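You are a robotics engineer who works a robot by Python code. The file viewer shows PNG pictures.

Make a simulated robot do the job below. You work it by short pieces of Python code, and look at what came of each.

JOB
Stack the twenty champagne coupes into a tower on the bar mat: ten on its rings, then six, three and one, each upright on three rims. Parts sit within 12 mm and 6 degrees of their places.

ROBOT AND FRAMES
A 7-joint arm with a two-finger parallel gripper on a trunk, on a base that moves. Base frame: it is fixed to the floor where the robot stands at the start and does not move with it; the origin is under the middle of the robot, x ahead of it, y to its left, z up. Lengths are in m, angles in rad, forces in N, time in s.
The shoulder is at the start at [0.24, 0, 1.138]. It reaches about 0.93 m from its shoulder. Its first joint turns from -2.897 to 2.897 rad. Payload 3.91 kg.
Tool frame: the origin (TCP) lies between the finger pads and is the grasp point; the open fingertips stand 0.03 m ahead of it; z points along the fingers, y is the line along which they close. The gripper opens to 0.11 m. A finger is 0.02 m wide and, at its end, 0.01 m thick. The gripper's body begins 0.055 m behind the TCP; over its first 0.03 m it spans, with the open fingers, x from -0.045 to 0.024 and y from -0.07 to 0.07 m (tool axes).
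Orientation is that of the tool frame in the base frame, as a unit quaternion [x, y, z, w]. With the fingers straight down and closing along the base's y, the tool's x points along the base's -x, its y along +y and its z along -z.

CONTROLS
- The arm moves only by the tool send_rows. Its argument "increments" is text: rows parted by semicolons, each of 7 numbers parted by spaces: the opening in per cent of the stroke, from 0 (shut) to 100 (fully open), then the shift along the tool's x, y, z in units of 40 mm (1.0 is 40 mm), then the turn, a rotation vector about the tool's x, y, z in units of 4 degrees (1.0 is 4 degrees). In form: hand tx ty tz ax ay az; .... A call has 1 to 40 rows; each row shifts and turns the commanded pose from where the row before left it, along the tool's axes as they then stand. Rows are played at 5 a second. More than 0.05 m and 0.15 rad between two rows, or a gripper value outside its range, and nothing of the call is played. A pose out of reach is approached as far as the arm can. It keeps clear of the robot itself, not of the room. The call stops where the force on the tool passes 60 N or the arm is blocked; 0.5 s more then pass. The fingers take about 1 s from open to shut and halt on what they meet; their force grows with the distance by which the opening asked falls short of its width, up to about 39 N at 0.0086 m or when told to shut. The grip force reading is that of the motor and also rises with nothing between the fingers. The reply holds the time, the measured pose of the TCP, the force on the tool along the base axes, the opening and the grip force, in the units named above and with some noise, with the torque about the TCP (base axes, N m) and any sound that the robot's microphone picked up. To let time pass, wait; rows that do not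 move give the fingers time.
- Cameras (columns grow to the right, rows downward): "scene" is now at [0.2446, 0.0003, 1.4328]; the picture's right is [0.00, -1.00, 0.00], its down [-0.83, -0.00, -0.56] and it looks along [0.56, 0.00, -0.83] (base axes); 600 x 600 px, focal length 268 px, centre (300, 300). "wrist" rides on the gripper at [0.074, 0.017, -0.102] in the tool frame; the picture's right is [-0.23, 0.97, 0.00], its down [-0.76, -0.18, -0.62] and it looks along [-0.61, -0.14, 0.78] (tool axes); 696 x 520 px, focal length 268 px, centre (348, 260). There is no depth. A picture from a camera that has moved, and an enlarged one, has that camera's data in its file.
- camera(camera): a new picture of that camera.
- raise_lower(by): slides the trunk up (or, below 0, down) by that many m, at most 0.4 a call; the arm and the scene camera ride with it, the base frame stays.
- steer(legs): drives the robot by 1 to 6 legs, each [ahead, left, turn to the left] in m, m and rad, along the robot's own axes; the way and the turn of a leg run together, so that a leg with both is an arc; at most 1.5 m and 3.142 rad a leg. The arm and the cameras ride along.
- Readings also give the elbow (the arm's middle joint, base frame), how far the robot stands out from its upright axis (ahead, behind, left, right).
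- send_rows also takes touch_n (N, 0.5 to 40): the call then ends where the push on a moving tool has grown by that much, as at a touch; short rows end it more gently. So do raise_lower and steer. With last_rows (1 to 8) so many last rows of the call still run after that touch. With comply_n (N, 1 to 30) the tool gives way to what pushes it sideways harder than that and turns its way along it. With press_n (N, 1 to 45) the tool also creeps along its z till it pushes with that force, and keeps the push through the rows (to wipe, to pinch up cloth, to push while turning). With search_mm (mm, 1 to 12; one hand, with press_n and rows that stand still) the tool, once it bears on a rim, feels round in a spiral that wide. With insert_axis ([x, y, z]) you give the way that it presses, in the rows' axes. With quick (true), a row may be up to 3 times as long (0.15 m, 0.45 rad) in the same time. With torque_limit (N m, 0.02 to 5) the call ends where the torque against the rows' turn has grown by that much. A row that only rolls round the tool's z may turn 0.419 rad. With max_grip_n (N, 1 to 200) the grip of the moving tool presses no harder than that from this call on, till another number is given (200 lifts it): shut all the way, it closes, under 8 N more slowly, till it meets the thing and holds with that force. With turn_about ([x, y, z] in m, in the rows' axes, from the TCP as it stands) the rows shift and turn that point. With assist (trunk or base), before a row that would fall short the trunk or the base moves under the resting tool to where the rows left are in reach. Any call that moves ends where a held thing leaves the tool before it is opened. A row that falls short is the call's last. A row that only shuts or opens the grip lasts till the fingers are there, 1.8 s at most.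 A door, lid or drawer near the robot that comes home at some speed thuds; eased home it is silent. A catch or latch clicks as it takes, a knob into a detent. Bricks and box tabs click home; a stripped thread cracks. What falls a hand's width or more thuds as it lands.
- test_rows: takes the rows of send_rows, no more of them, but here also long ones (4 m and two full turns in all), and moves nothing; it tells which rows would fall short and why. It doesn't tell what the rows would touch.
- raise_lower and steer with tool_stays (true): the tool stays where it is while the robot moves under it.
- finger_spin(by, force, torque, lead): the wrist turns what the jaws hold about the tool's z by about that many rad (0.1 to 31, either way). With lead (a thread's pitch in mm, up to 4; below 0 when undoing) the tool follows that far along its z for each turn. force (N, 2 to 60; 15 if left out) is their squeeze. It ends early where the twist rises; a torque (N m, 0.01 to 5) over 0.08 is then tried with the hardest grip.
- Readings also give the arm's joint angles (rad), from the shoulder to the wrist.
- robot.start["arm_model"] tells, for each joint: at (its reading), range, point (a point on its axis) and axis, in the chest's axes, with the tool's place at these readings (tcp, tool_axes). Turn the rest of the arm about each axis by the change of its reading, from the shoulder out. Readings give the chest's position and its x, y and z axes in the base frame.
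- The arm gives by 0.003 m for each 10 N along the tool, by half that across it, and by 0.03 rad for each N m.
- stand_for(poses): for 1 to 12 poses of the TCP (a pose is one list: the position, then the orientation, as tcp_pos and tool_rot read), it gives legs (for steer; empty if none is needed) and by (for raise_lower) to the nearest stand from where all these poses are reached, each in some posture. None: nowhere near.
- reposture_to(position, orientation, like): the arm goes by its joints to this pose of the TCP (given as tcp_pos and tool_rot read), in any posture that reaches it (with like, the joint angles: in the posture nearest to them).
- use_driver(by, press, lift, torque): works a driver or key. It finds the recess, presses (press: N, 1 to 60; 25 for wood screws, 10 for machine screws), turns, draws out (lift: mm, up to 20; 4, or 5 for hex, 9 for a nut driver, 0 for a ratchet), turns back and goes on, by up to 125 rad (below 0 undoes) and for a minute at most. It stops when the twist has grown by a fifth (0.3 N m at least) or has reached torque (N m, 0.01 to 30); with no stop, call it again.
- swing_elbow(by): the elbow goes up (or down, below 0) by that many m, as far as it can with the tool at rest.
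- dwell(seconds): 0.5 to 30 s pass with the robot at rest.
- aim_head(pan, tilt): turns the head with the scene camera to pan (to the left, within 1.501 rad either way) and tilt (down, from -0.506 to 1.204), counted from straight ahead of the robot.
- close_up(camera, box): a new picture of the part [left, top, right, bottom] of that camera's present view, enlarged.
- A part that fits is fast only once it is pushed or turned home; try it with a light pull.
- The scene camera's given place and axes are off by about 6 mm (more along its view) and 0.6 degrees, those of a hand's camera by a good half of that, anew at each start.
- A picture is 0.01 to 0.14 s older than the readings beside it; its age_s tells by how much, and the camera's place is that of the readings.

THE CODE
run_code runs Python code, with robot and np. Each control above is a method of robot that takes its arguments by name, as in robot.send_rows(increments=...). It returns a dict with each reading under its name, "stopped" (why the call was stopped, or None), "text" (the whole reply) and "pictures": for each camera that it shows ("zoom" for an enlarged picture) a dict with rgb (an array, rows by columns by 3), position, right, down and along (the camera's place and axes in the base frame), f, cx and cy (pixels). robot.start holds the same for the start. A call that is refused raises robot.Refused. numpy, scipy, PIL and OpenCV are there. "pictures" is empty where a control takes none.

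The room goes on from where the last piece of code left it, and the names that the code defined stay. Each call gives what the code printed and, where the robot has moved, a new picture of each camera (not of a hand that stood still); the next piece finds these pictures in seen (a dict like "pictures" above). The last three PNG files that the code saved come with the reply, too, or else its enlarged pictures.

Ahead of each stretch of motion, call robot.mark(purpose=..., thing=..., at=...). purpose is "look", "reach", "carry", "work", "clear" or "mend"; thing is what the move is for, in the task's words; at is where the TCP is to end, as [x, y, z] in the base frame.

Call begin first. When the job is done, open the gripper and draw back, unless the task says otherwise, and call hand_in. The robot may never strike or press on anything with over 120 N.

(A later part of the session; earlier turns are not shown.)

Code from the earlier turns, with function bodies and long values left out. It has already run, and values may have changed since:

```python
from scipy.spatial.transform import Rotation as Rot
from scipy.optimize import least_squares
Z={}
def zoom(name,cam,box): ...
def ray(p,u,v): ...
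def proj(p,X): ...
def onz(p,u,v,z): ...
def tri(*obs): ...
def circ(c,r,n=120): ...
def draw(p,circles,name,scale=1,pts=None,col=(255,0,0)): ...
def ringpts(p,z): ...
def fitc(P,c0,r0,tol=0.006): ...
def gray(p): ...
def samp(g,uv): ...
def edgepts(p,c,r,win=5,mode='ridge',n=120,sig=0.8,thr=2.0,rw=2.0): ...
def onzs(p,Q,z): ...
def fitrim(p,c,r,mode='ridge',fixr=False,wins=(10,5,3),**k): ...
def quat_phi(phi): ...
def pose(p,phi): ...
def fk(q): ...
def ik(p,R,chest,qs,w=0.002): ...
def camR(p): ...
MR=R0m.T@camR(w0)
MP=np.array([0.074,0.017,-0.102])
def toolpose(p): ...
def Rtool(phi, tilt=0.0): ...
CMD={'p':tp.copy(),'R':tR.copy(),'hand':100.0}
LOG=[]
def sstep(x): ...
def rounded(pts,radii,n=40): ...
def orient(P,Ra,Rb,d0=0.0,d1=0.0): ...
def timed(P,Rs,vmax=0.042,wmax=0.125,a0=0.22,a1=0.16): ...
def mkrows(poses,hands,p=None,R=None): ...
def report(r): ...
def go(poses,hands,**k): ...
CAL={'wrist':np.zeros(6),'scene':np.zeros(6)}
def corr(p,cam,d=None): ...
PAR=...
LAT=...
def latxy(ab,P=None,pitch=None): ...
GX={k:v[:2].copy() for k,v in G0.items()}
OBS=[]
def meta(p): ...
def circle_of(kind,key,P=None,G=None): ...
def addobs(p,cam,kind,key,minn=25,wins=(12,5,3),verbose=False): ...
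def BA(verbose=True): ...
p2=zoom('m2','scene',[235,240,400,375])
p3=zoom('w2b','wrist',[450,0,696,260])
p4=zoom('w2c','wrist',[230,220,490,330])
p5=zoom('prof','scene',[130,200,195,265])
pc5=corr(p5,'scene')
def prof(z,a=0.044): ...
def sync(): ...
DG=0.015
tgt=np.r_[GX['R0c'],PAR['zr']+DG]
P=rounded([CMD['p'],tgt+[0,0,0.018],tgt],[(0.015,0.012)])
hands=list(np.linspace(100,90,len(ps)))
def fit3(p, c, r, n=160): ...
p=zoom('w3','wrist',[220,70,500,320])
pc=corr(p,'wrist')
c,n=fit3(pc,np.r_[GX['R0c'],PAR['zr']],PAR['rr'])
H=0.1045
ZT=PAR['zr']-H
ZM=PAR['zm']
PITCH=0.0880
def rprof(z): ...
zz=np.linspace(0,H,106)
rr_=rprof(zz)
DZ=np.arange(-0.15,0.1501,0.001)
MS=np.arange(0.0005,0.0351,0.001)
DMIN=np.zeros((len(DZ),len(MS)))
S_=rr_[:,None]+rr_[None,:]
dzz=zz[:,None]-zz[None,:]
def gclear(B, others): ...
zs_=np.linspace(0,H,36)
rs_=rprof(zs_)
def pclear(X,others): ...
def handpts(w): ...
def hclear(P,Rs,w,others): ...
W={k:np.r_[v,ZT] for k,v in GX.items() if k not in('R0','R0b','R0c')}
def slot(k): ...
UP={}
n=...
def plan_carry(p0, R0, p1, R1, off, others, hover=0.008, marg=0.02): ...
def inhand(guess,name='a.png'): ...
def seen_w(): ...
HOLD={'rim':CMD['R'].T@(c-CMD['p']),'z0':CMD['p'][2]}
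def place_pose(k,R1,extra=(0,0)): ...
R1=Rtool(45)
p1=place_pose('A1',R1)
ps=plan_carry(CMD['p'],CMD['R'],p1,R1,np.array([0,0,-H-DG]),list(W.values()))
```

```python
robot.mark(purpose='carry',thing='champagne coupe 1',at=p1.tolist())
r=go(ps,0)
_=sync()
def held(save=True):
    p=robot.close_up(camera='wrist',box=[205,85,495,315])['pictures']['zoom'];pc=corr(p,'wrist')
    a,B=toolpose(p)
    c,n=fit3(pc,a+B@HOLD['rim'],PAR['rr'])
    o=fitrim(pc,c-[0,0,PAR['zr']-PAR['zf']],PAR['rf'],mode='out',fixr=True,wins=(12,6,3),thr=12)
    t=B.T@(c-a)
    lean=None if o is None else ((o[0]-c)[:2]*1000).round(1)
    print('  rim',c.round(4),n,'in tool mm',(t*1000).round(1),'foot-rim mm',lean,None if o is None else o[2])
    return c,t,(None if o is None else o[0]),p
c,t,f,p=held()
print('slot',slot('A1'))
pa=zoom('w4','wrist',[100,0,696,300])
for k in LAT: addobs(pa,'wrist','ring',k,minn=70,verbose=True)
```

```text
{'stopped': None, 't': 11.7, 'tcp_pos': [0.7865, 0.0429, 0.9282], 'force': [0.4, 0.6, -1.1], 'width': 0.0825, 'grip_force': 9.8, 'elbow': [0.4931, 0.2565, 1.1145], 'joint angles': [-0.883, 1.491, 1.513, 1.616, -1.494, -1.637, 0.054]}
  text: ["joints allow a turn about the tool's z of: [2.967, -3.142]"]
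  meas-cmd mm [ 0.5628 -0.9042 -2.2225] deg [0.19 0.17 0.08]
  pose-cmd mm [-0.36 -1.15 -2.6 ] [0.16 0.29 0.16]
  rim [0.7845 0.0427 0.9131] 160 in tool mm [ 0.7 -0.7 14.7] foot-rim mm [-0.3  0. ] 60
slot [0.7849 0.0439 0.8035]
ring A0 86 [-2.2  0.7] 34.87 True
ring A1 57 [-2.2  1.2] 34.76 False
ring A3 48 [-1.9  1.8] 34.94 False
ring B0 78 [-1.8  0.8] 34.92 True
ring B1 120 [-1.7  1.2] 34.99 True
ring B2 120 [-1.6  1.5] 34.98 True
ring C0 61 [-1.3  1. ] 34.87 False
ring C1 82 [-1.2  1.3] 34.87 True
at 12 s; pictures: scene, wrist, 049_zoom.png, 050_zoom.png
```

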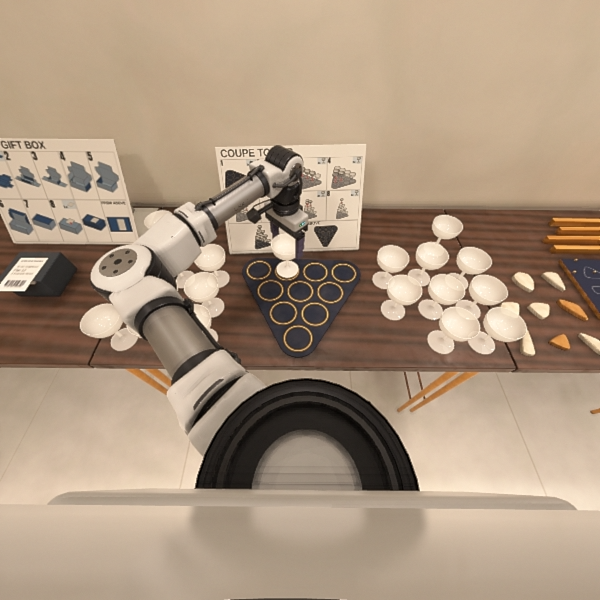

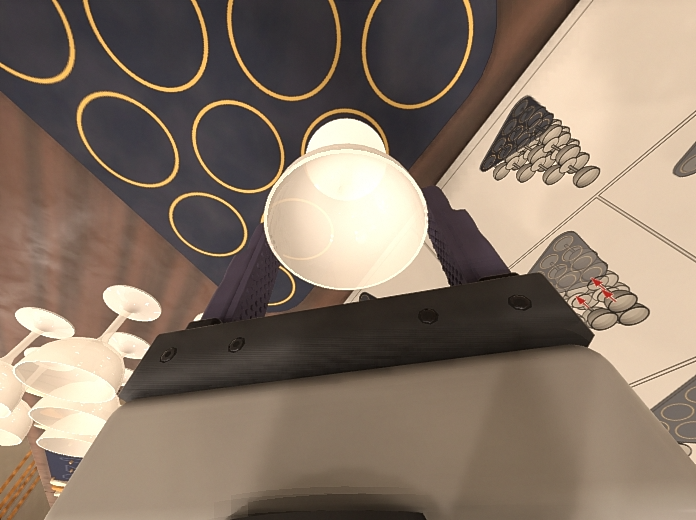

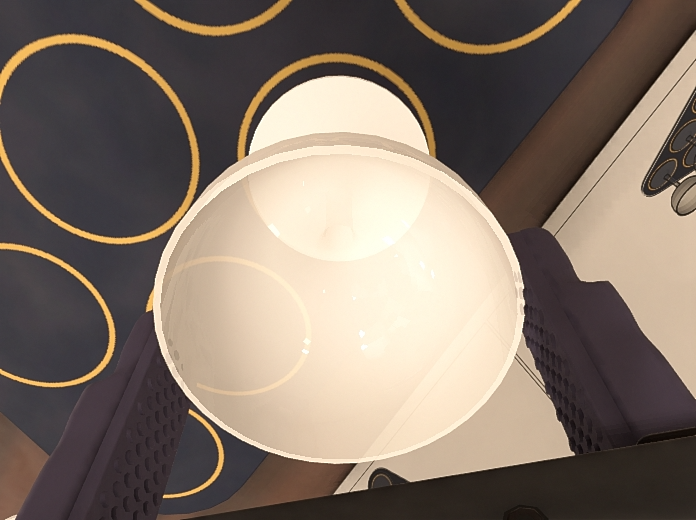

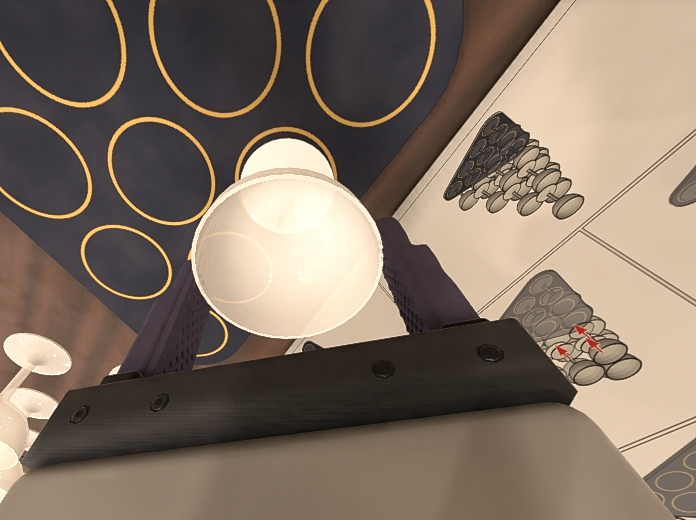

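```python
BA()
ZM=PAR['zm']; ZT=PAR['zr']-H
c,t,f,p=held()
s=slot('A1'); print(s, 'gap',c[2]-H-s[2])
d=np.r_[s[:2]-(c[:2]+f[:2])/2,0]
ps=[(CMD['p']+d*min(1,(i+1)/2)-[0,0,z],CMD['R']) for i,z in enumerate([0.0015,0.003]+list(0.003+0.0007*np.arange(1,11)))]
r=go(ps,0,touch_n=2.5)
_=sync(); c,t,f,p=held()
```

```text
wrist [-1.4764  0.1043 -0.157 ] [-0.3254  0.1349  0.2133] sd [0.3132 1.2293 1.5216]
scene [0.6293 0.9559 2.7408] [ 0.097  -0.0809 -0.43  ]
{'zr': (0.90172, 0.00194), 'rr': (0.04065, 4e-05), 'zf': (0.79878, 0.00194), 'rf': (0.03334, 6e-05), 'zm': (0.80373, 0.00193), 'rm': (0.035, 2e-05), 'mx': (0.70477, 0.00026), 'my': (0.00196, 0.00029), 'mth': (-0.02869, 0.00046), 'pitch': (0.08674, 4e-05)}
rms 0.2021551611574658 worst [(0.39, 'scene', 'rim', 'R6'), (0.39, 'wrist', 'rim', 'R1'), (0.39, 'wrist', 'ring', 'A0'), (0.49, 'wrist', 'rim', 'R3')]
  rim [0.7834 0.0416 0.9135] 158 in tool mm [ 0.7 -2.3 14.4] foot-rim mm [-0.3 -0.1] 59
[0.7822 0.0438 0.8037] gap 0.00524343604855082
{'stopped': "stopped in row 10: the force on the tool changed by as much as was asked; the commanded pose now lies on the row's line, as far along as the tool got", 't': 14.1, 'tcp_pos': [0.7835, 0.0458, 0.9234], 'force': [0.2, 0.1, 0.0], 'width': 0.0825, 'grip_force': 9.8, 'elbow': [0.4917, 0.2559, 1.1107], 'joint angles': [-0.892, 1.482, 1.518, 1.623, -1.484, -1.632, 0.056]}
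  text: ["joints allow a turn about the tool's z of: [2.793, -3.142]", "stopped in row 10: the force on the tool changed by as much as was asked; the commanded pose now lies on the row's line, as far along as the tool got"]
  meas-cmd mm [-1.0553  0.9174  5.5824] deg [ 0.03 -0.12 -0.09]
  pose-cmd mm [-0.88  0.63  3.64] [ 0.06 -0.15 -0.06]
  rim [0.7816 0.0445 0.9074] 154 in tool mm [ 0.7 -2.2 14.1] foot-rim mm [ 0.5 -0.2] 60
at 14 s; pictures: scene, wrist, 052_zoom.png, 055_zoom.png
```

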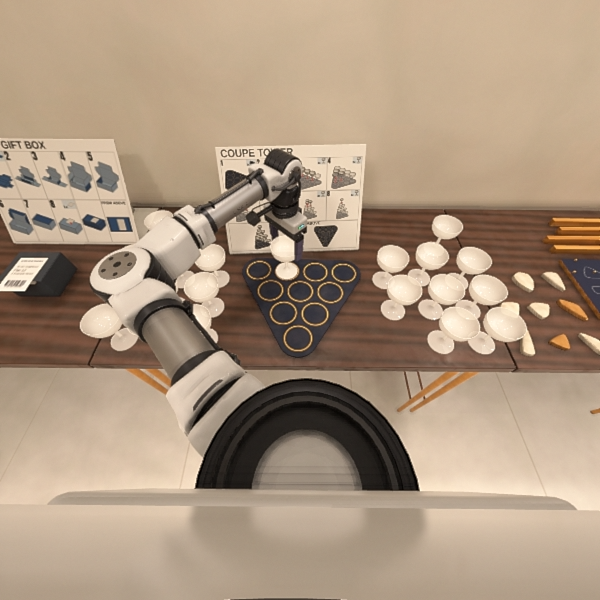

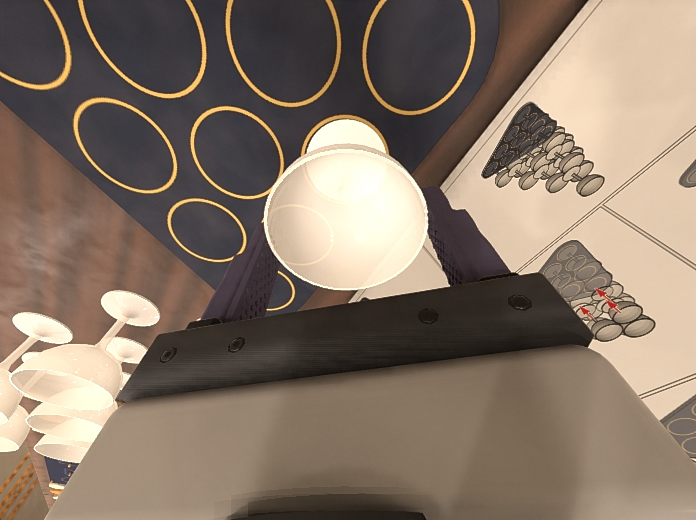

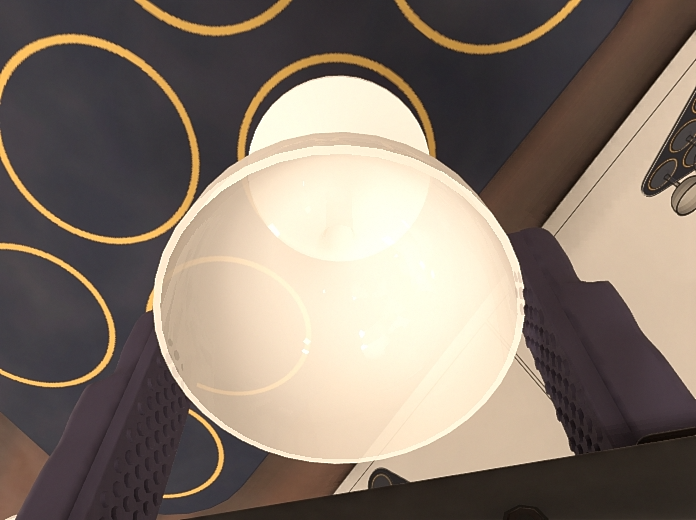

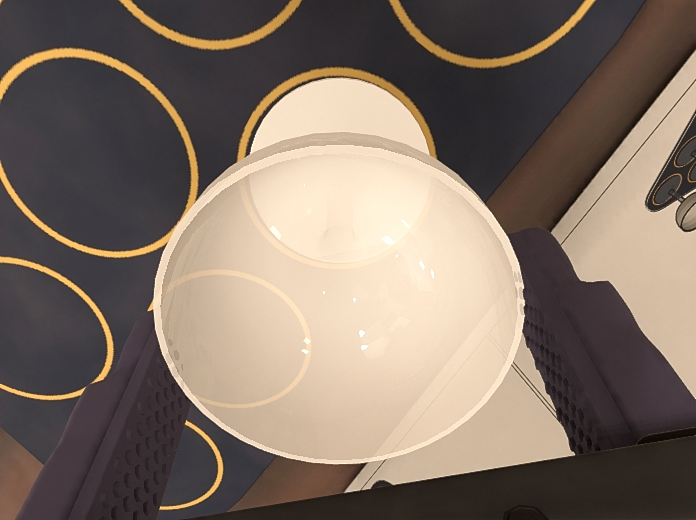

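```python
ZRIM={0:0.9075}   # rim height by level
W['A1']=np.r_[c[:2],ZM]; GRIP={'y':t[1]}; HELD_PIC=p
N={'n':1}
def pct(w): return w/0.11*100
def clear(w=0.096,up=0.034,dirn=None):
    d=np.array([0,0,1.]) if dirn is None else dirn
    tgt=CMD['p']+d*up
    robot.mark(purpose='clear',thing='champagne coupe %d'%N['n'],at=tgt.tolist())
    P=np.linspace(CMD['p'],tgt,20); ps=timed(P,orient(P,CMD['R'],CMD['R']),a0=0.2,a1=0.3)
    r=go([(CMD['p'],CMD['R'])]+ps,pct(w)); sync(); return r
def look_rim(guess,pad=1.35,fixz=True,add=None):
    w=robot.camera(camera='wrist')['pictures']['wrist']
    uv=proj(corr(w,'wrist'),circ(guess,PAR['rr']*pad,24)); lo=np.maximum(uv.min(0),0); hi=np.minimum(uv.max(0),[696,520])
    p=robot.close_up(camera='wrist',box=[int(lo[0]),int(lo[1]),int(hi[0]),int(hi[1])])['pictures']['zoom']; pc=corr(p,'wrist')
    c,n=fit3(pc,guess,PAR['rr'])
    print('  seen rim',c.round(4),n,'off mm',((c-guess)*1000).round(1)); return c,n,p
def grasp_pose(xyz,R,xoff=0.0): return np.array(xyz)-R@np.array([xoff,GRIP['y'],DG])
def reach(key,phi,tilt=0,w=0.098,xoff=0.0,test=True):
    N['n']+=1; R1=Rtool(phi,tilt); g=grasp_pose(np.r_[W[key][:2],PAR['zr']],R1,xoff); hov=g+[0,0,0.028+0.0002*tilt]
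    others=list(W.values()); p0=CMD['p']; best=None
    for h1 in (0.012,0.03,0.05):
      for h2 in sorted({0.02,0.035,0.06,0.1,0.15,0.22,0.3}):
        for rh in (0.15,0.08):
            P=rounded([p0,p0+[0,0,h1],hov+[0,0,h2],hov],[(h1,rh),(rh,h2*.9)],n=14)
            s=np.r_[0,np.cumsum(np.linalg.norm(np.diff(P,axis=0),axis=1))]
            if best is not None and s[-1]>=best[0]: continue
            Rs=orient(P,CMD['R'],R1,0.0,0.01); k=np.unique(np.r_[np.arange(0,len(P),4),len(P)-1]); cl=hclear(P[k],Rs[k],w,others)
            need=np.minimum(0.026,np.minimum(cl[0]-.002+0.2*s[k],cl[-1]-.002+0.2*(s[-1]-s[k])))
            if (cl>=need).all(): best=(s[-1],P,Rs,(h1,h2,rh),cl.min())
    L,P,Rs,prm,cm=best; print('  reach',round(L,3),prm,'min clr',round(cm,4),'clr at grasp',hclear(g[None],Rot.from_matrix(R1[None]),w,[v for k,v in W.items() if k!=key]).round(4))
    ps=timed(P,Rs,a0=0.28,a1=0.18); hands=list(np.r_[[pct(w)]*len(ps)]) if abs(pct(w)-CMD['hand'])>2.8 else [CMD['hand']]*len(ps)
    t=robot.test_rows(increments=mkrows(ps,hands))['text']
    if t!='every row is in reach': N['n']-=1; raise RuntimeError(t)
    robot.mark(purpose='reach',thing='champagne coupe %d'%N['n'],at=g.tolist())
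    r=go(ps,hands); sync()
    JOB.update(key=key,R=R1,xoff=xoff)
    c,n,p=look_rim(np.r_[W[key][:2],PAR['zr']]); JOB.update(c=c,n=n,pic=p); return c,n,p
JOB={}
clear()
c,n,p=look_rim(np.r_[W['A1'][:2],ZRIM[0]]); W['A1'][:2]=c[:2]
for k in GX:
    if k in W: W[k]=np.r_[GX[k],ZT]
c,n,p=reach('R3',40)
```

```text
{'stopped': None, 't': 16.0, 'tcp_pos': [0.7854, 0.0447, 0.9576], 'force': [0.5, -0.2, 0.4], 'width': 0.0966, 'grip_force': 0.0, 'elbow': [0.4962, 0.2604, 1.1274], 'joint angles': [-0.887, 1.518, 1.466, 1.621, -1.522, -1.682, 0.054]}
  text: ["joints allow a turn about the tool's z of: [2.793, -3.142]"]
  meas-cmd mm [ 1.7279 -0.815   2.1421] deg [-0.02  0.03 -0.03]
  pose-cmd mm [-0.67 -0.35  1.35] [-0.09 -0.06  0.02]
  seen rim [0.7805 0.0445 0.9088] 160 off mm [-1.1 -0.   1.3]
  reach 0.339 (0.012, 0.02, 0.15) min clr 0.0139 clr at grasp [0.0152]
{'stopped': None, 't': 19.0, 'tcp_pos': [0.6509, -0.2562, 0.944], 'force': [0.3, 0.1, 0.0], 'width': 0.0966, 'grip_force': 0.1, 'elbow': [0.5902, 0.0966, 1.1187], 'joint angles': [-0.37, 1.504, 1.497, 1.869, -1.529, -1.663, -0.618]}
  text: ["joints allow a turn about the tool's z of: [3.491, -2.443]"]
  meas-cmd mm [ 2.077   0.4131 -0.7162] deg [ 0.3   0.11 -0.31]
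  pose-cmd mm [ 1.96 -0.66 -0.67] [ 0.13 -0.01 -0.32]
  seen rim [ 0.6475 -0.2586  0.9011] 159 off mm [ 0.3 -0.5 -0.6]
at 19 s; pictures: scene, wrist, 060_zoom.png, 065_zoom.png
```

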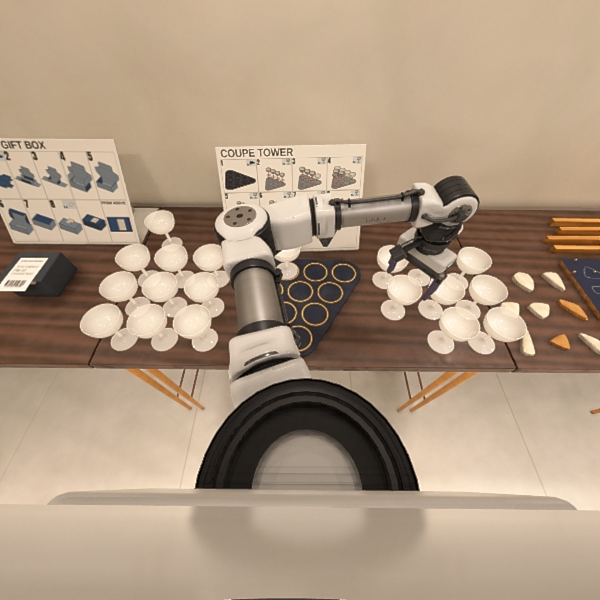

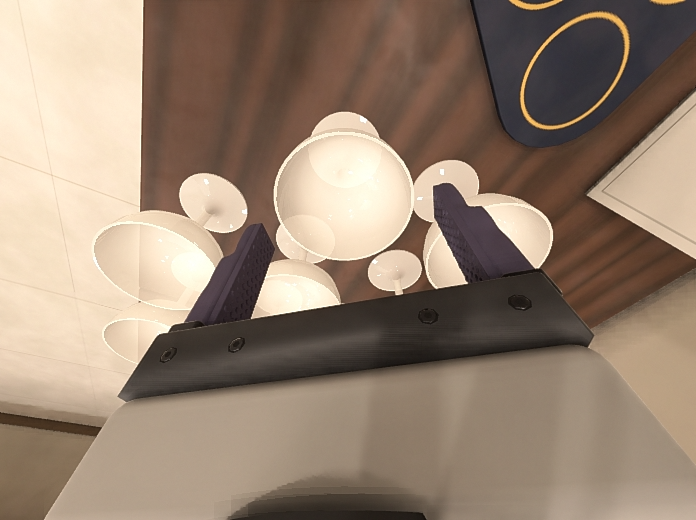

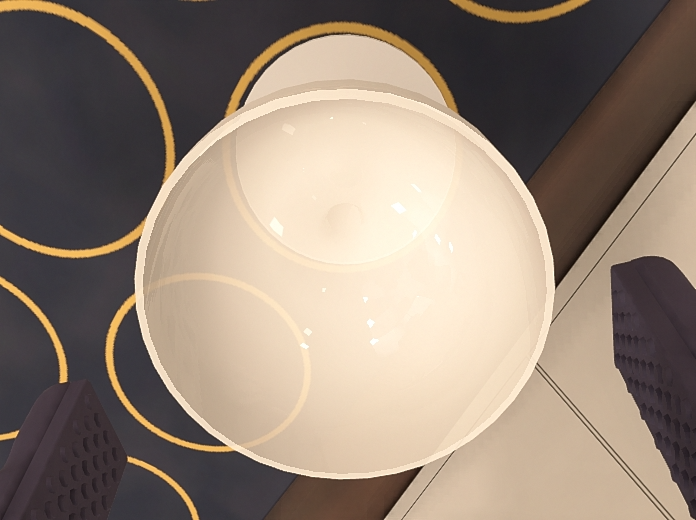

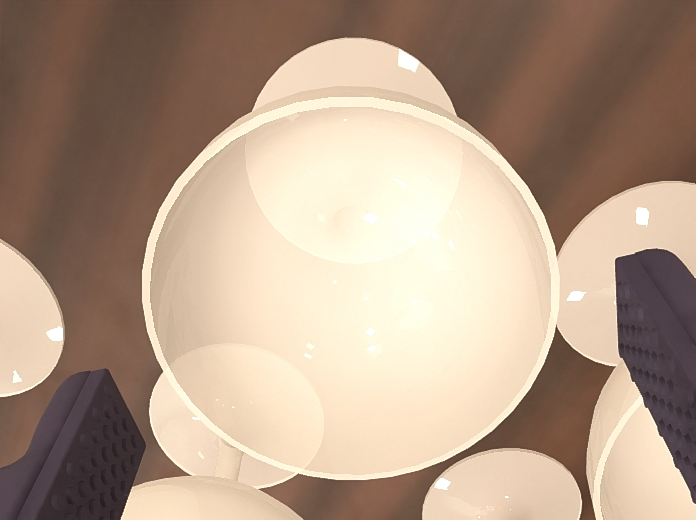

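```python
def level(k): return 0 if k in LAT else UP[k][0]
def zrim(lv): return ZRIM.get(lv,ZRIM[max(ZRIM)]+(lv-max(ZRIM))*H)
def grasp():
    c=JOB['c']; key=JOB['key']; R1=JOB['R']
    assert JOB['n']>100 and np.linalg.norm(c[:2]-W[key][:2])<0.006 and abs(c[2]-PAR['zr'])<0.004, 'coupe not where expected'
    g=grasp_pose(c,R1,JOB['xoff'])
    P=rounded([CMD['p'],g+[0,0,0.018],g],[(0.008,0.008)]); ps=timed(P,orient(P,CMD['R'],R1,0,0.012),a0=0.2,a1=0.14)
    r=go(ps+[ps[-1]],[CMD['hand']]*len(ps)+[0],max_grip_n=12); sync()
    assert r['stopped'] is None and 0.079<r['width']<0.086, 'bad grasp'
    HOLD['rim']=np.array([JOB['xoff'],GRIP['y'],DG]); c,t,f,p=held(); HOLD['rim']=t; HOLD['z0']=c[2]; del W[key]
def place_pose(k,R1,extra=(0,0)):
    s=slot(k); return np.r_[s[:2]+extra,zrim(level(k))]-R1@HOLD['rim']
def survey(keys,pic=None):
    # rims of standing coupes, as the wrist camera sees them now
    out={}
    w=robot.camera(camera='wrist')['pictures']['wrist']; wc=corr(w,'wrist')
    for k in keys:
        g=np.r_[W[k][:2],zrim(level(k))]
        X=circ(g,PAR['rr']*1.2,36); ok=(X-wc['position'])@wc['along']>0.02; uv=proj(wc,X[ok])
        if not len(uv): continue
        vis=(uv[:,0]>0)&(uv[:,0]<696)&(uv[:,1]>0)&(uv[:,1]<330-(uv[:,0]-150)*0.155)
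        if vis.sum()<8: continue
        lo=np.maximum(uv[vis].min(0)-10,0); hi=np.minimum(uv[vis].max(0)+10,[696,520])
        p=robot.close_up(camera='wrist',box=[int(lo[0]),int(lo[1]),int(hi[0]),int(hi[1])])['pictures']['zoom']; pc=corr(p,'wrist')
        px=p['f']/np.linalg.norm(g-pc['position'])*0.001
        o=fitrim(pc,g,PAR['rr'],fixr=True,wins=[max(3,px*a) for a in (3.5,2,1.2)],thr=3,rw=max(2,1.3*px),sig=max(.8,.3*px))
        if o is not None and o[2]>=25: out[k]=(o[0],o[2])
    print('  survey',{k:(((v[0][:2]-W[k][:2])*1000).round(1).tolist(),v[1]) for k,v in out.items()})
    return out
def carry(k,phi,tilt=0,extra=(0,0),hover=0.010):
    R1=Rtool(phi,tilt); p1=place_pose(k,R1,extra)
    ps=plan_carry(CMD['p'],CMD['R'],p1,R1,CMD['R']@HOLD['rim']-[0,0,H],list(W.values()),hover=hover)
    t=robot.test_rows(increments=mkrows(ps,0))['text']
    if t!='every row is in reach': raise RuntimeError(t)
    robot.mark(purpose='carry',thing='champagne coupe %d'%N['n'],at=p1.tolist())
    r=go(ps,0); sync(); assert r['stopped'] is None
    JOB.update(slot=k,R1=R1,extra=np.array(extra,float))
    tg=slot(k)[:2]+extra
    nb=[j for j in W if (j in LAT or j in UP) and level(j) in (level(k),level(k)-1) and np.linalg.norm(W[j][:2]-tg)<0.1]
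    sv=survey(nb)
    c,t,f,p=held(); JOB.update(c=c,f=f,sv=sv); HOLD['rim']=t
    print('  to slot mm',((np.r_[tg,zrim(level(k))]-c)*1000).round(1),'gaps at slot',{j:round(float(np.linalg.norm(W[j][:2]-tg)-0.0834)*1000,1) for j in nb if level(j)==level(k)})
grasp()
carry('A2',38)
```

```text
{'stopped': None, 't': 21.8, 'tcp_pos': [0.6476, -0.2571, 0.9177], 'force': [-0.2, -0.2, 0.6], 'width': 0.0828, 'grip_force': 11.5, 'elbow': [0.5864, 0.0992, 1.1072], 'joint angles': [-0.377, 1.477, 1.55, 1.876, -1.487, -1.621, -0.627]}
  text: ["joints allow a turn about the tool's z of: [3.491, -2.443]"]
  meas-cmd mm [-1.5414  0.0505  1.5519] deg [0.15 0.06 0.2 ]
  pose-cmd mm [-1.34  1.41  1.79] [0.03 0.05 0.21]
  rim [ 0.6464 -0.2575  0.902 ] 158 in tool mm [-0.5 -2.2 16. ] foot-rim mm [ 0.4 -0.7] 52
  carry 0.293 [0.06  0.035 0.85  0.85  0.12 ] glass clr (mid) 0.021 hand clr 0.0171
{'stopped': None, 't': 25.0, 'tcp_pos': [0.7803, -0.0432, 0.9333], 'force': [-0.3, 0.5, -1.2], 'width': 0.0828, 'grip_force': 11.2, 'elbow': [0.5279, 0.2126, 1.1132], 'joint angles': [-0.74, 1.468, 1.497, 1.637, -1.48, -1.649, 0.016]}
  text: ["joints allow a turn about the tool's z of: [2.967, -2.967]"]
  meas-cmd mm [-0.8222 -0.7504 -0.1764] deg [-0.36  0.3   0.05]
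  pose-cmd mm [-0.79 -0.48 -0.64] [-0.39  0.25  0.09]
  survey {'A1': ([0.9, -1.1], 65)}
  rim [ 0.7788 -0.0448  0.9171] 158 in tool mm [-0.5 -2.3 15.7] foot-rim mm [ 0.1 -1.4] 57
  to slot mm [ 0.9  0.6 -9.6] gaps at slot {'A1': 5.3}
at 25 s; pictures: scene, wrist, 069_zoom.png, 074_zoom.png, 075_zoom.png
```

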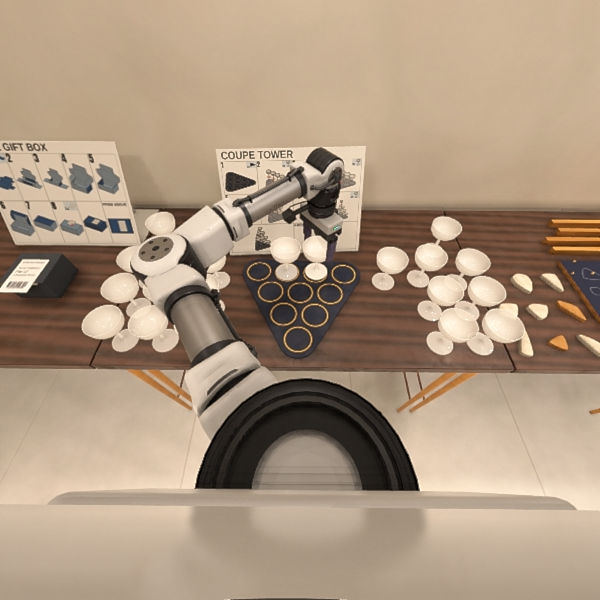

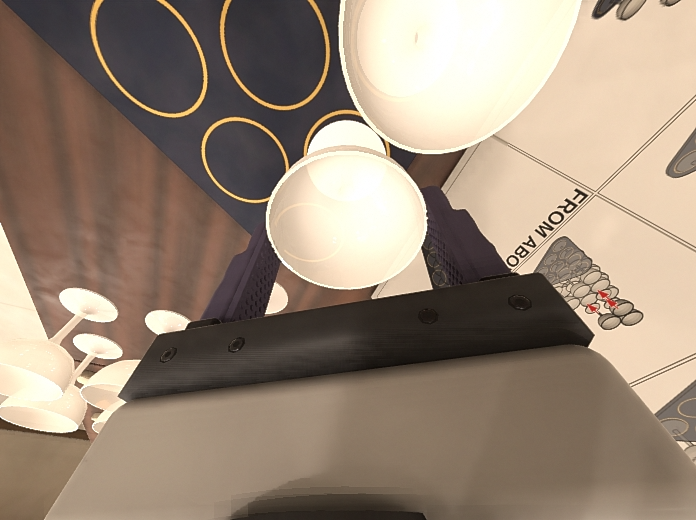

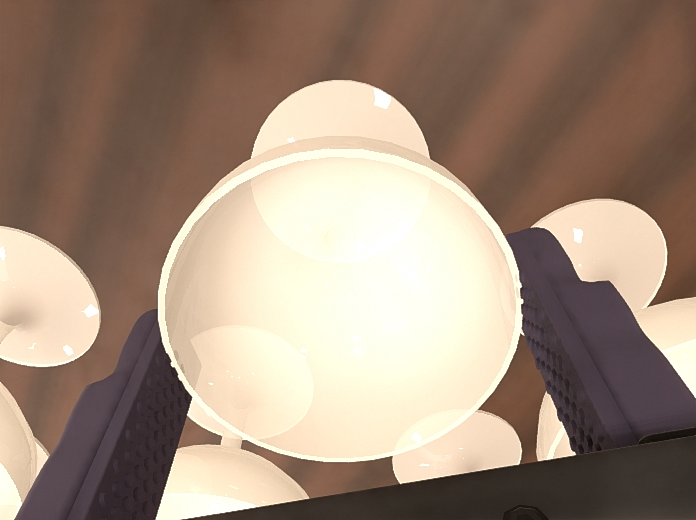

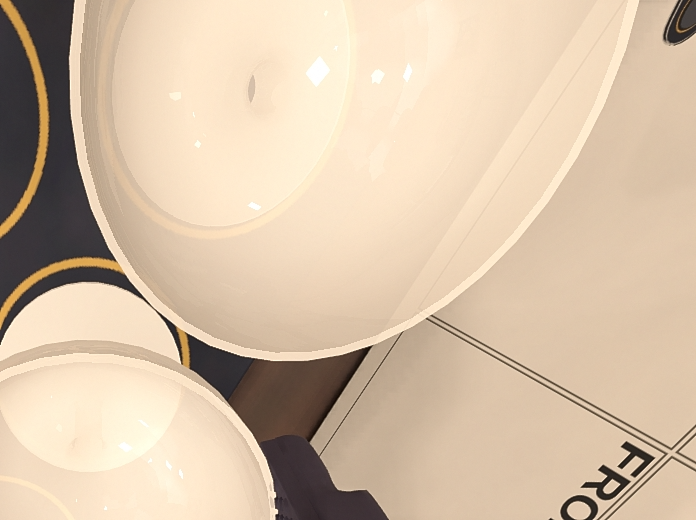

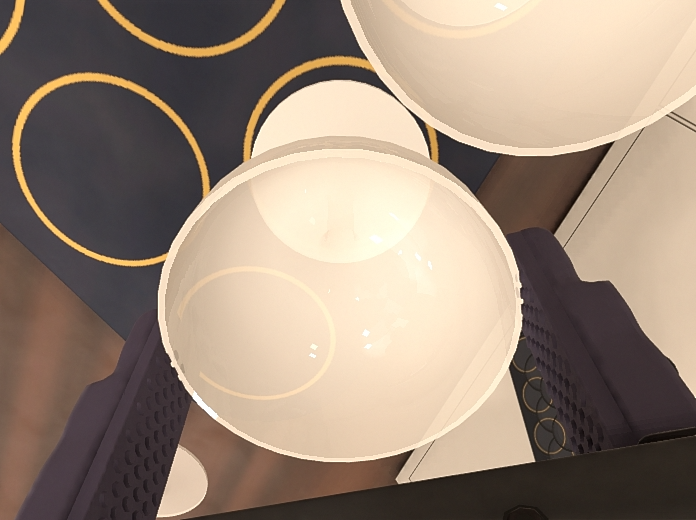

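```python
def setdown(over=0.0025,useshift=0.5):
    k=JOB['slot']; c=JOB['c']; f=JOB['f']; sv=JOB['sv']; lv=level(k)
    sh=np.mean([v[0][:2]-W[j][:2] for j,v in sv.items()],0)*useshift if sv else np.zeros(2)
    cc=c[:2] if f is None or np.linalg.norm(f[:2]-c[:2])>0.006 else 0.4*c[:2]+0.6*f[:2]
    d=np.r_[slot(k)[:2]+JOB['extra']+sh-cc,0]; g=c[2]-zrim(lv); assert np.linalg.norm(d)<0.006 and 0.002<g<0.02,(d,g)
    z1=max(g-0.0025,0.001); zs=list(z1*np.array([.3,.7,1.0]))+list(np.arange(z1+0.001,g+over+1e-4,0.001))
    ps=[(CMD['p']+d*min(1,(i+1)/2)-[0,0,z],CMD['R']) for i,z in enumerate(zs)]
    r=go(ps,0,touch_n=2.0); sync(); c,t,f,p=held()
    print('  set',k,'rim-slot mm',((c-np.r_[slot(k)[:2],zrim(lv)])*1000).round(1),'touched',r['stopped'] is not None)
    JOB.update(c=c,f=f,touched=r['stopped'] is not None)
    return r['stopped'] is not None,c[2]-zrim(lv)
def finish(w=0.096,**kw):
    k=JOB['slot']; lv=level(k); c0=JOB['c']
    clear(w,**kw); c,n,p=look_rim(c0)
    assert n>100 and np.linalg.norm(c-c0)<0.005,'placed coupe moved'
    W[k]=np.r_[(c[:2]+c0[:2])/2,zrim(lv)-H]; print('  placed',k,((W[k][:2]-slot(k)[:2])*1000).round(1))
def report(r):
    print('t',r['t'],'stop:',(r['stopped'] or '')[:70],'F',r['force'],'w',r['width'],r['grip_force'],'elbow',r['elbow'],'q',r['joint angles'][3:])
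    extra=[l for l in r['text'].split('\n') if l.split(':')[0] not in ('t','tcp_pos','tool_rot','force','moment','width','grip_force','joint angles','elbow','trunk travel left (down, up)','robot x, y, heading','stands out','chest position','chest axes','head pan, tilt',"joints allow a turn about the tool's z of") and not l.startswith('stopped')]
    if extra: print('  TEXT:',extra)
def go(poses,hands,**k):
    r=robot.send_rows(increments=mkrows(poses,hands),**k)
    CMD['p'],CMD['R']=poses[-1][0].copy(),poses[-1][1].copy(); CMD['hand']=hands if np.isscalar(hands) else hands[-1]
    LOG.append({'r':{a:b for a,b in r.items() if a!='pictures'},'cmd':(CMD['p'].copy(),CMD['R'].copy())}); report(r); return r
print([(l['r']['robot x, y, heading'],l['r']['chest position'],l['r']['head pan, tilt']) for l in LOG]); print(meta(seen['scene']))
ok,dz=setdown()
assert ok or abs(dz)<0.001
finish()
c,n,p=reach('R6',100)
```

```text
[([0.0022, 0.0007, -0.002], [0.1399, -0.0006, 1.1404], [0.003, 0.974]), ([0.0022, 0.0007, -0.002], [0.1404, -0.0001, 1.1394], [0.003, 0.974]), ([0.0022, 0.0007, -0.002], [0.1404, -0.0001, 1.1394], [0.003, 0.974]), ([0.0022, 0.0007, -0.002], [0.1406, 0.0005, 1.1417], [0.003, 0.974]), ([0.0022, 0.0007, -0.002], [0.1405, 0.0005, 1.1417], [0.003, 0.974]), ([0.0022, 0.0007, -0.002], [0.1404, 0.0005, 1.1417], [0.003, 0.974]), ([0.0022, 0.0007, -0.002], [0.1405, 0.0006, 1.1417], [0.003, 0.974]), ([0.0022, 0.0007, -0.002], [0.1393, 0.0001, 1.1422], [0.003, 0.974]), ([0.0022, 0.0007, -0.002], [0.1393, -0.0001, 1.1467], [0.003, 0.974])]
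{'position': array([0.2446, 0.0003, 1.4417]), 'right': array([ 0.0038, -1.    ,  0.    ]), 'down': array([-0.8275, -0.0031, -0.5615]), 'along': array([ 0.5615,  0.0021, -0.8275]), 'f': 267.9, 'cx': 300.0, 'cy': 300.0, 'age_s': 0.031}
t 26.8 stop: stopped in row 6: the force on the tool changed by as much as was aske F [-0.5, 0.0, 0.7] w 0.0828 11.3 elbow [0.5288, 0.2142, 1.1093] q [1.63, -1.466, -1.641, 0.021]
  pose-cmd mm [0.45 0.7  3.6 ] [ 0.12 -0.06  0.05]
  rim [ 0.7806 -0.0432  0.9085] 159 in tool mm [-0.5 -2.3 15.8] foot-rim mm [ 0.4 -0.6] 47
  set A2 rim-slot mm [0.9 1.  1. ] touched True
t 28.6 stop:  F [-0.1, 0.6, -0.7] w 0.0958 0.0 elbow [0.5325, 0.2165, 1.1207] q [1.63, -1.504, -1.689, 0.016]
  pose-cmd mm [ 0.64 -1.09  0.87] [-0.03 -0.08 -0.09]
  seen rim [ 0.7811 -0.0448  0.9097] 160 off mm [ 0.5 -1.6  1.2]
  placed A2 [1.1 0.2]
  reach 0.217 (0.012, 0.02, 0.15) min clr 0.0139 clr at grasp [0.0109]
t 31.8 stop:  F [0.8, 0.5, 0.7] w 0.0958 0.0 elbow [0.5919, 0.0728, 1.1106] q [1.524, -1.47, -1.693, -1.384]
  pose-cmd mm [-0.79  0.33 -0.05] [0.27 0.09 0.2 ]
  seen rim [ 0.7552 -0.2478  0.9021] 160 off mm [2.2 1.3 0.4]
at 32 s; pictures: scene, wrist, 079_zoom.png, 083_zoom.png, 088_zoom.png
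```

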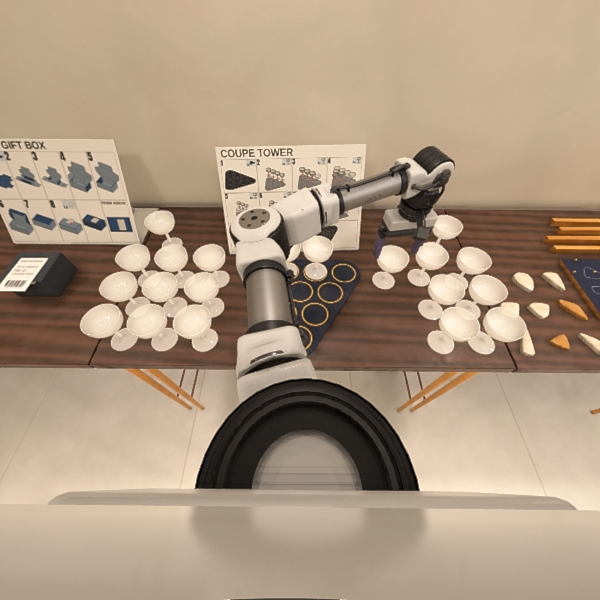

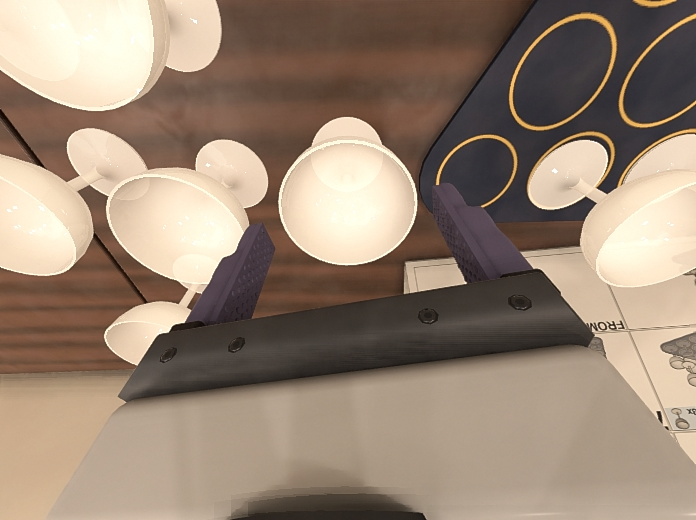

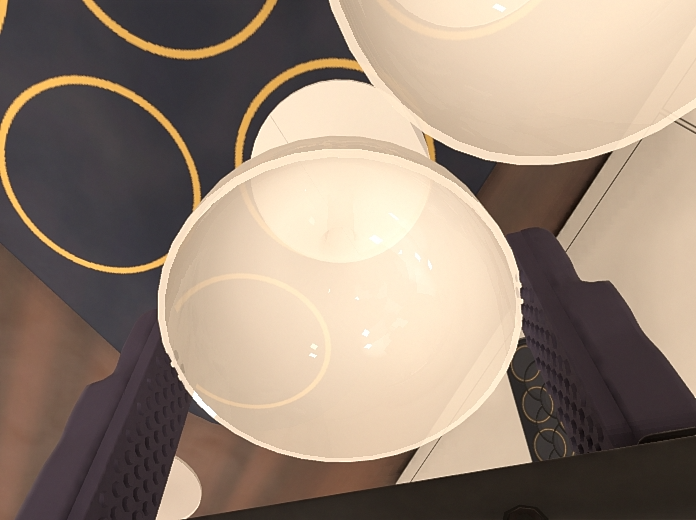

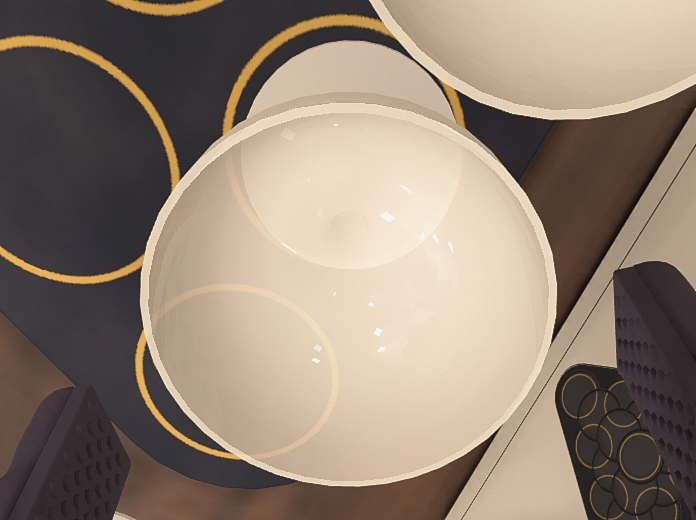

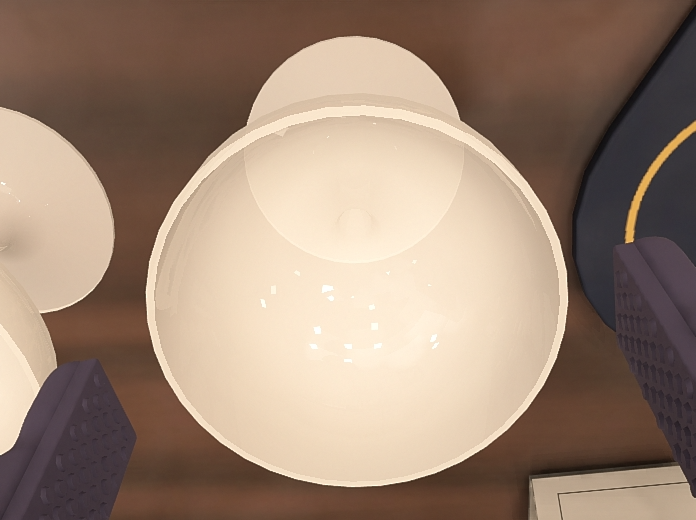

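```python
pa=zoom('w5','wrist',[400,0,696,260]); pb=zoom('w5b','wrist',[60,100,430,300])
for k in ['A3','B2','B1']: addobs(pa,'wrist','ring',k,minn=60,verbose=True)
for k in ['R6','R7']:
    addobs(pb,'wrist','rim',k,verbose=True); addobs(pb,'wrist','foot',k,verbose=True)
addobs(pb,'wrist','foot','R8',verbose=True)
ps_=zoom('s5','scene',[360,200,500,340])
for k in ['R6','R7','R8','R9','R4','R5']: addobs(ps_,'scene','rim',k,minn=70,verbose=True)
def intool(p):
    q=dict(p); q['position']=MP.copy(); q['right'],q['down'],q['along']=MR.T; return q
pc=corr(HELD_PIC,'wrist'); a,B=toolpose(HELD_PIC); cH,_=fit3(pc,a+B@np.array([0,-.002,.015]),PAR['rr']); px=pc['f']/np.linalg.norm(cH-pc['position'])*.001
QH=edgepts(pc,cH,PAR['rr'],max(3,px*1.3),'ridge',thr=2.5,rw=1.3*px,sig=.3*px)[::3]; HM=intool(meta(HELD_PIC))
FING=[(intool(meta(Z['f1'])),(124,59),1,1),(intool(meta(Z['f1'])),(125,163),-1,1),(intool(meta(Z['f2'])),(465,51),1,-1),(intool(meta(Z['f2'])),(510,131),-1,-1)]
def BA2():
    pk=list(PAR); gk=sorted({o[3] for o in OBS if o[2]!='ring'}); wk=sorted({tuple(o[0]['position']) for o in OBS if o[1]=='wrist'})
    n1=12+len(pk); n2=n1+2*len(gk); n3=n2+6*len(wk)
    x0=np.r_[CAL['wrist'],CAL['scene'],[PAR[k] for k in pk],np.concatenate([GX[k] for k in gk]),np.zeros(6*len(wk)),0,.015,.009,.0545,.03]
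    def un(x): return {'wrist':x[:6],'scene':x[6:12]},dict(zip(pk,x[12:n1])),{k:x[n1+2*i:n1+2+2*i] for i,k in enumerate(gk)},{k:x[n2+6*i:n2+6+6*i] for i,k in enumerate(wk)}
    def res(x,split=False):
        C,P,G,U=un(x); out=[]; cache={}
        for m,cam,kind,key,Q in OBS:
            kk=(cam,tuple(m['position']),m['cx'],m['cy'])
            if kk not in cache: cache[kk]=corr(m,cam,C[cam]+(U[tuple(m['position'])] if cam=='wrist' else 0))
            pc=cache[kk]; c,r=circle_of(kind,key,P,G)
            out.append((np.linalg.norm(onzs(pc,Q,c[2])[:,:2]-c[:2],axis=1)-r)/(0.0008 if kind!='foot' else 0.0014))
        if split: return out
        hx,hz,fa,fb,fz=x[n3:]
        out.append((np.linalg.norm(onzs(corr(HM,'wrist',C['wrist']),QH,hz)[:,:2]-[hx,0],axis=1)-P['rr'])/0.0012)
        for m,uv,sx,sy in FING: out.append((proj(corr(m,'wrist',C['wrist']),np.array([sx*fa,sy*fb,fz]))[0]-uv)/3)
        return np.concatenate(out+[[(fa-.009)/.001,(fb-.055)/.0007,(fz-.0295)/.0007],x[n2:n3]/np.tile([.0007]*3+[.002]*3,len(wk)),C['wrist']/np.r_[[.002]*3,[.004]*3],C['scene']/np.r_[.005,.005,.01,[.008]*3]])
    s=least_squares(res,x0,x_scale=0.001); C,P,G,U=un(s.x); CAL.update(C);PAR.update(P);GX.update(G)
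    print('wrist',C['wrist'][:3]*1000,np.degrees(C['wrist'][3:]));print('scene',C['scene'][:3]*1000,np.degrees(C['scene'][3:]),'extra',s.x[n3:]*1000)
    print({k:round(float(v),5) for k,v in P.items()}); print([(np.r_[u[:3]*1000,np.degrees(u[3:])]).round(2).tolist() for u in U.values()])
    e=res(s.x,True); print('rms',np.sqrt(np.mean(np.concatenate(e)**2))*0.8,'worst',sorted([(round(float(np.sqrt(np.mean(a**2))*.8),2),o[1],o[2],o[3]) for a,o in zip(e,OBS)])[-4:])
old=dict(PAR); BA2()
cH,_=fit3(corr(HELD_PIC,'wrist'),cH,PAR['rr']); print('held in tool',B.T@(cH-a)*1000,cH)
c,n,p=look_rim(np.r_[GX['R6'],PAR['zr']])
```

```text
ring A3 86 [1.9 1.6] 34.96 True
ring B2 116 [1.9 1.5] 35.03 True
ring B1 73 [1.9 1.5] 35.04 True
rim R6 120 [2.4 1.3] 40.79 True
foot R6 51 [2.5 1.2] 32.79 True
rim R7 90 [2.3 1.6] 40.82 True
foot R7 87 [2.4 1.7] 33.01 True
foot R8 82 [3.2 1.7] 33.56 True
rim R6 84 [ 0.1 -0.3] 40.55 True
rim R7 77 [-0.1 -0.1] 40.54 True
rim R8 101 [ 0.2 -0.2] 40.62 True
rim R9 78 [ 0.4 -0.4] 40.49 True
rim R4 106 [-0. -0.] 40.68 True
rim R5 67 [-0.1 -0.1] 40.62 False
wrist [ 0.3036 -0.5201 -2.1702] [-0.2159  0.0875  0.2446]
scene [-2.5999  0.6355  1.6077] [ 0.1029 -0.0476 -0.3939] extra [ 2.1682 13.0855  9.3955 54.8352 29.6526]
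{'zr': 0.90211, 'rr': 0.04071, 'zf': 0.79895, 'rf': 0.03338, 'zm': 0.80455, 'rm': 0.03503, 'mx': 0.7047, 'my': 0.00471, 'mth': -0.02976, 'pitch': 0.0868}
[[0.22, 0.52, 0.51, -0.07, 0.06, 0.03], [0.11, -0.08, -0.23, 0.01, -0.01, -0.05], [-0.4, -0.58, -0.03, -0.04, -0.01, -0.01], [-0.66, -0.13, 0.09, 0.06, -0.03, 0.05], [0.02, 0.17, -0.44, 0.0, -0.03, 0.06]]
rms 0.17388818732231037 worst [(0.32, 'scene', 'rim', 'R9'), (0.36, 'scene', 'rim', 'L8'), (0.37, 'wrist', 'foot', 'R4'), (0.4, 'scene', 'rim', 'R6')]
held in tool [ 2.1174 -0.1631 13.2996] [0.782  0.0469 0.9082]
  seen rim [ 0.7533 -0.246   0.9029] 160 off mm [-0.   0.7  0.8]
at 32 s; pictures: 091_zoom.png, 092_zoom.png, 094_zoom.png
```

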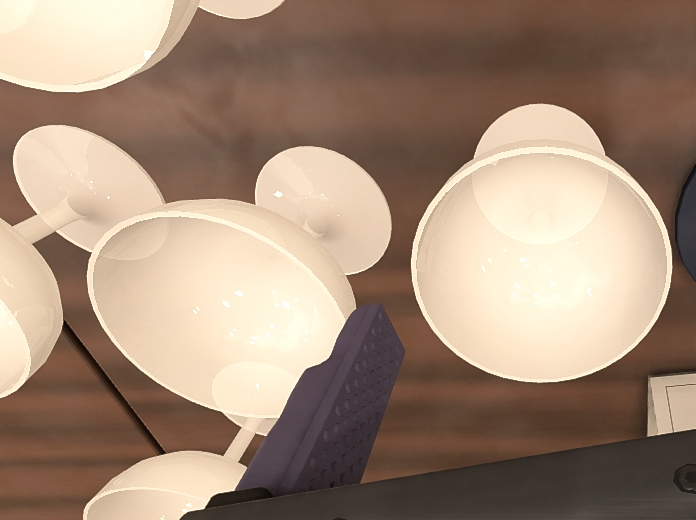

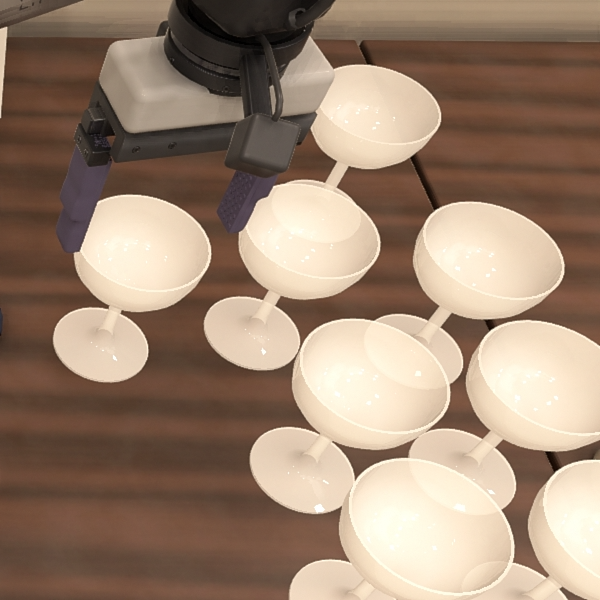

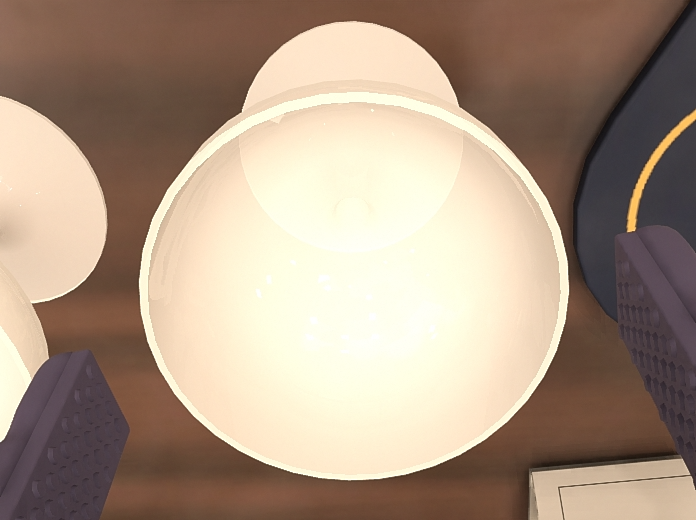

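```python
dm=np.array([PAR['mx']-old['mx'],PAR['my']-old['my']]); ZT=PAR['zr']-H; ZRIM[0]=0.909; ZM=ZRIM[0]-H; GRIP['y']=-0.0002
for k in W:
    W[k]=np.r_[GX[k],ZT] if k in GX else np.r_[W[k][:2]+dm,ZM]
print({k:((W[k]-slot(k))*1000).round(1) for k in ('A1','A2')})
JOB.update(c=c,n=n)
grasp()
carry('B1',90)
```

```text
{'A1': array([-1.7,  0.8,  0. ]), 'A2': array([1.2, 0.3, 0. ])}
t 34.3 stop:  F [0.4, -0.9, -1.0] w 0.0832 9.1 elbow [0.5923, 0.0783, 1.0994] q [1.524, -1.45, -1.642, -1.368]
  pose-cmd mm [-0.17  1.56 -1.29] [-0.26  0.04 -0.46]
  rim [ 0.7534 -0.2444  0.902 ] 160 in tool mm [-0.2 -0.2 14.6] foot-rim mm [ 0.6 -0.1] 62
Traceback (most recent call last):
  File "code23", line 7, in <module>
    carry('B1',90)
    ~~~~~^^^^^^^^^
  File "code20", line 32, in carry
    ps=plan_carry(CMD['p'],CMD['R'],p1,R1,CMD['R']@HOLD['rim']-[0,0,H],list(W.values()),hover=hover)
  File "code16", line 63, in plan_carry
    L,P,prm,c=best
    ^^^^^^^^^
TypeError: cannot unpack non-iterable NoneType object
at 34 s; pictures: scene, wrist, 097_zoom.png
```

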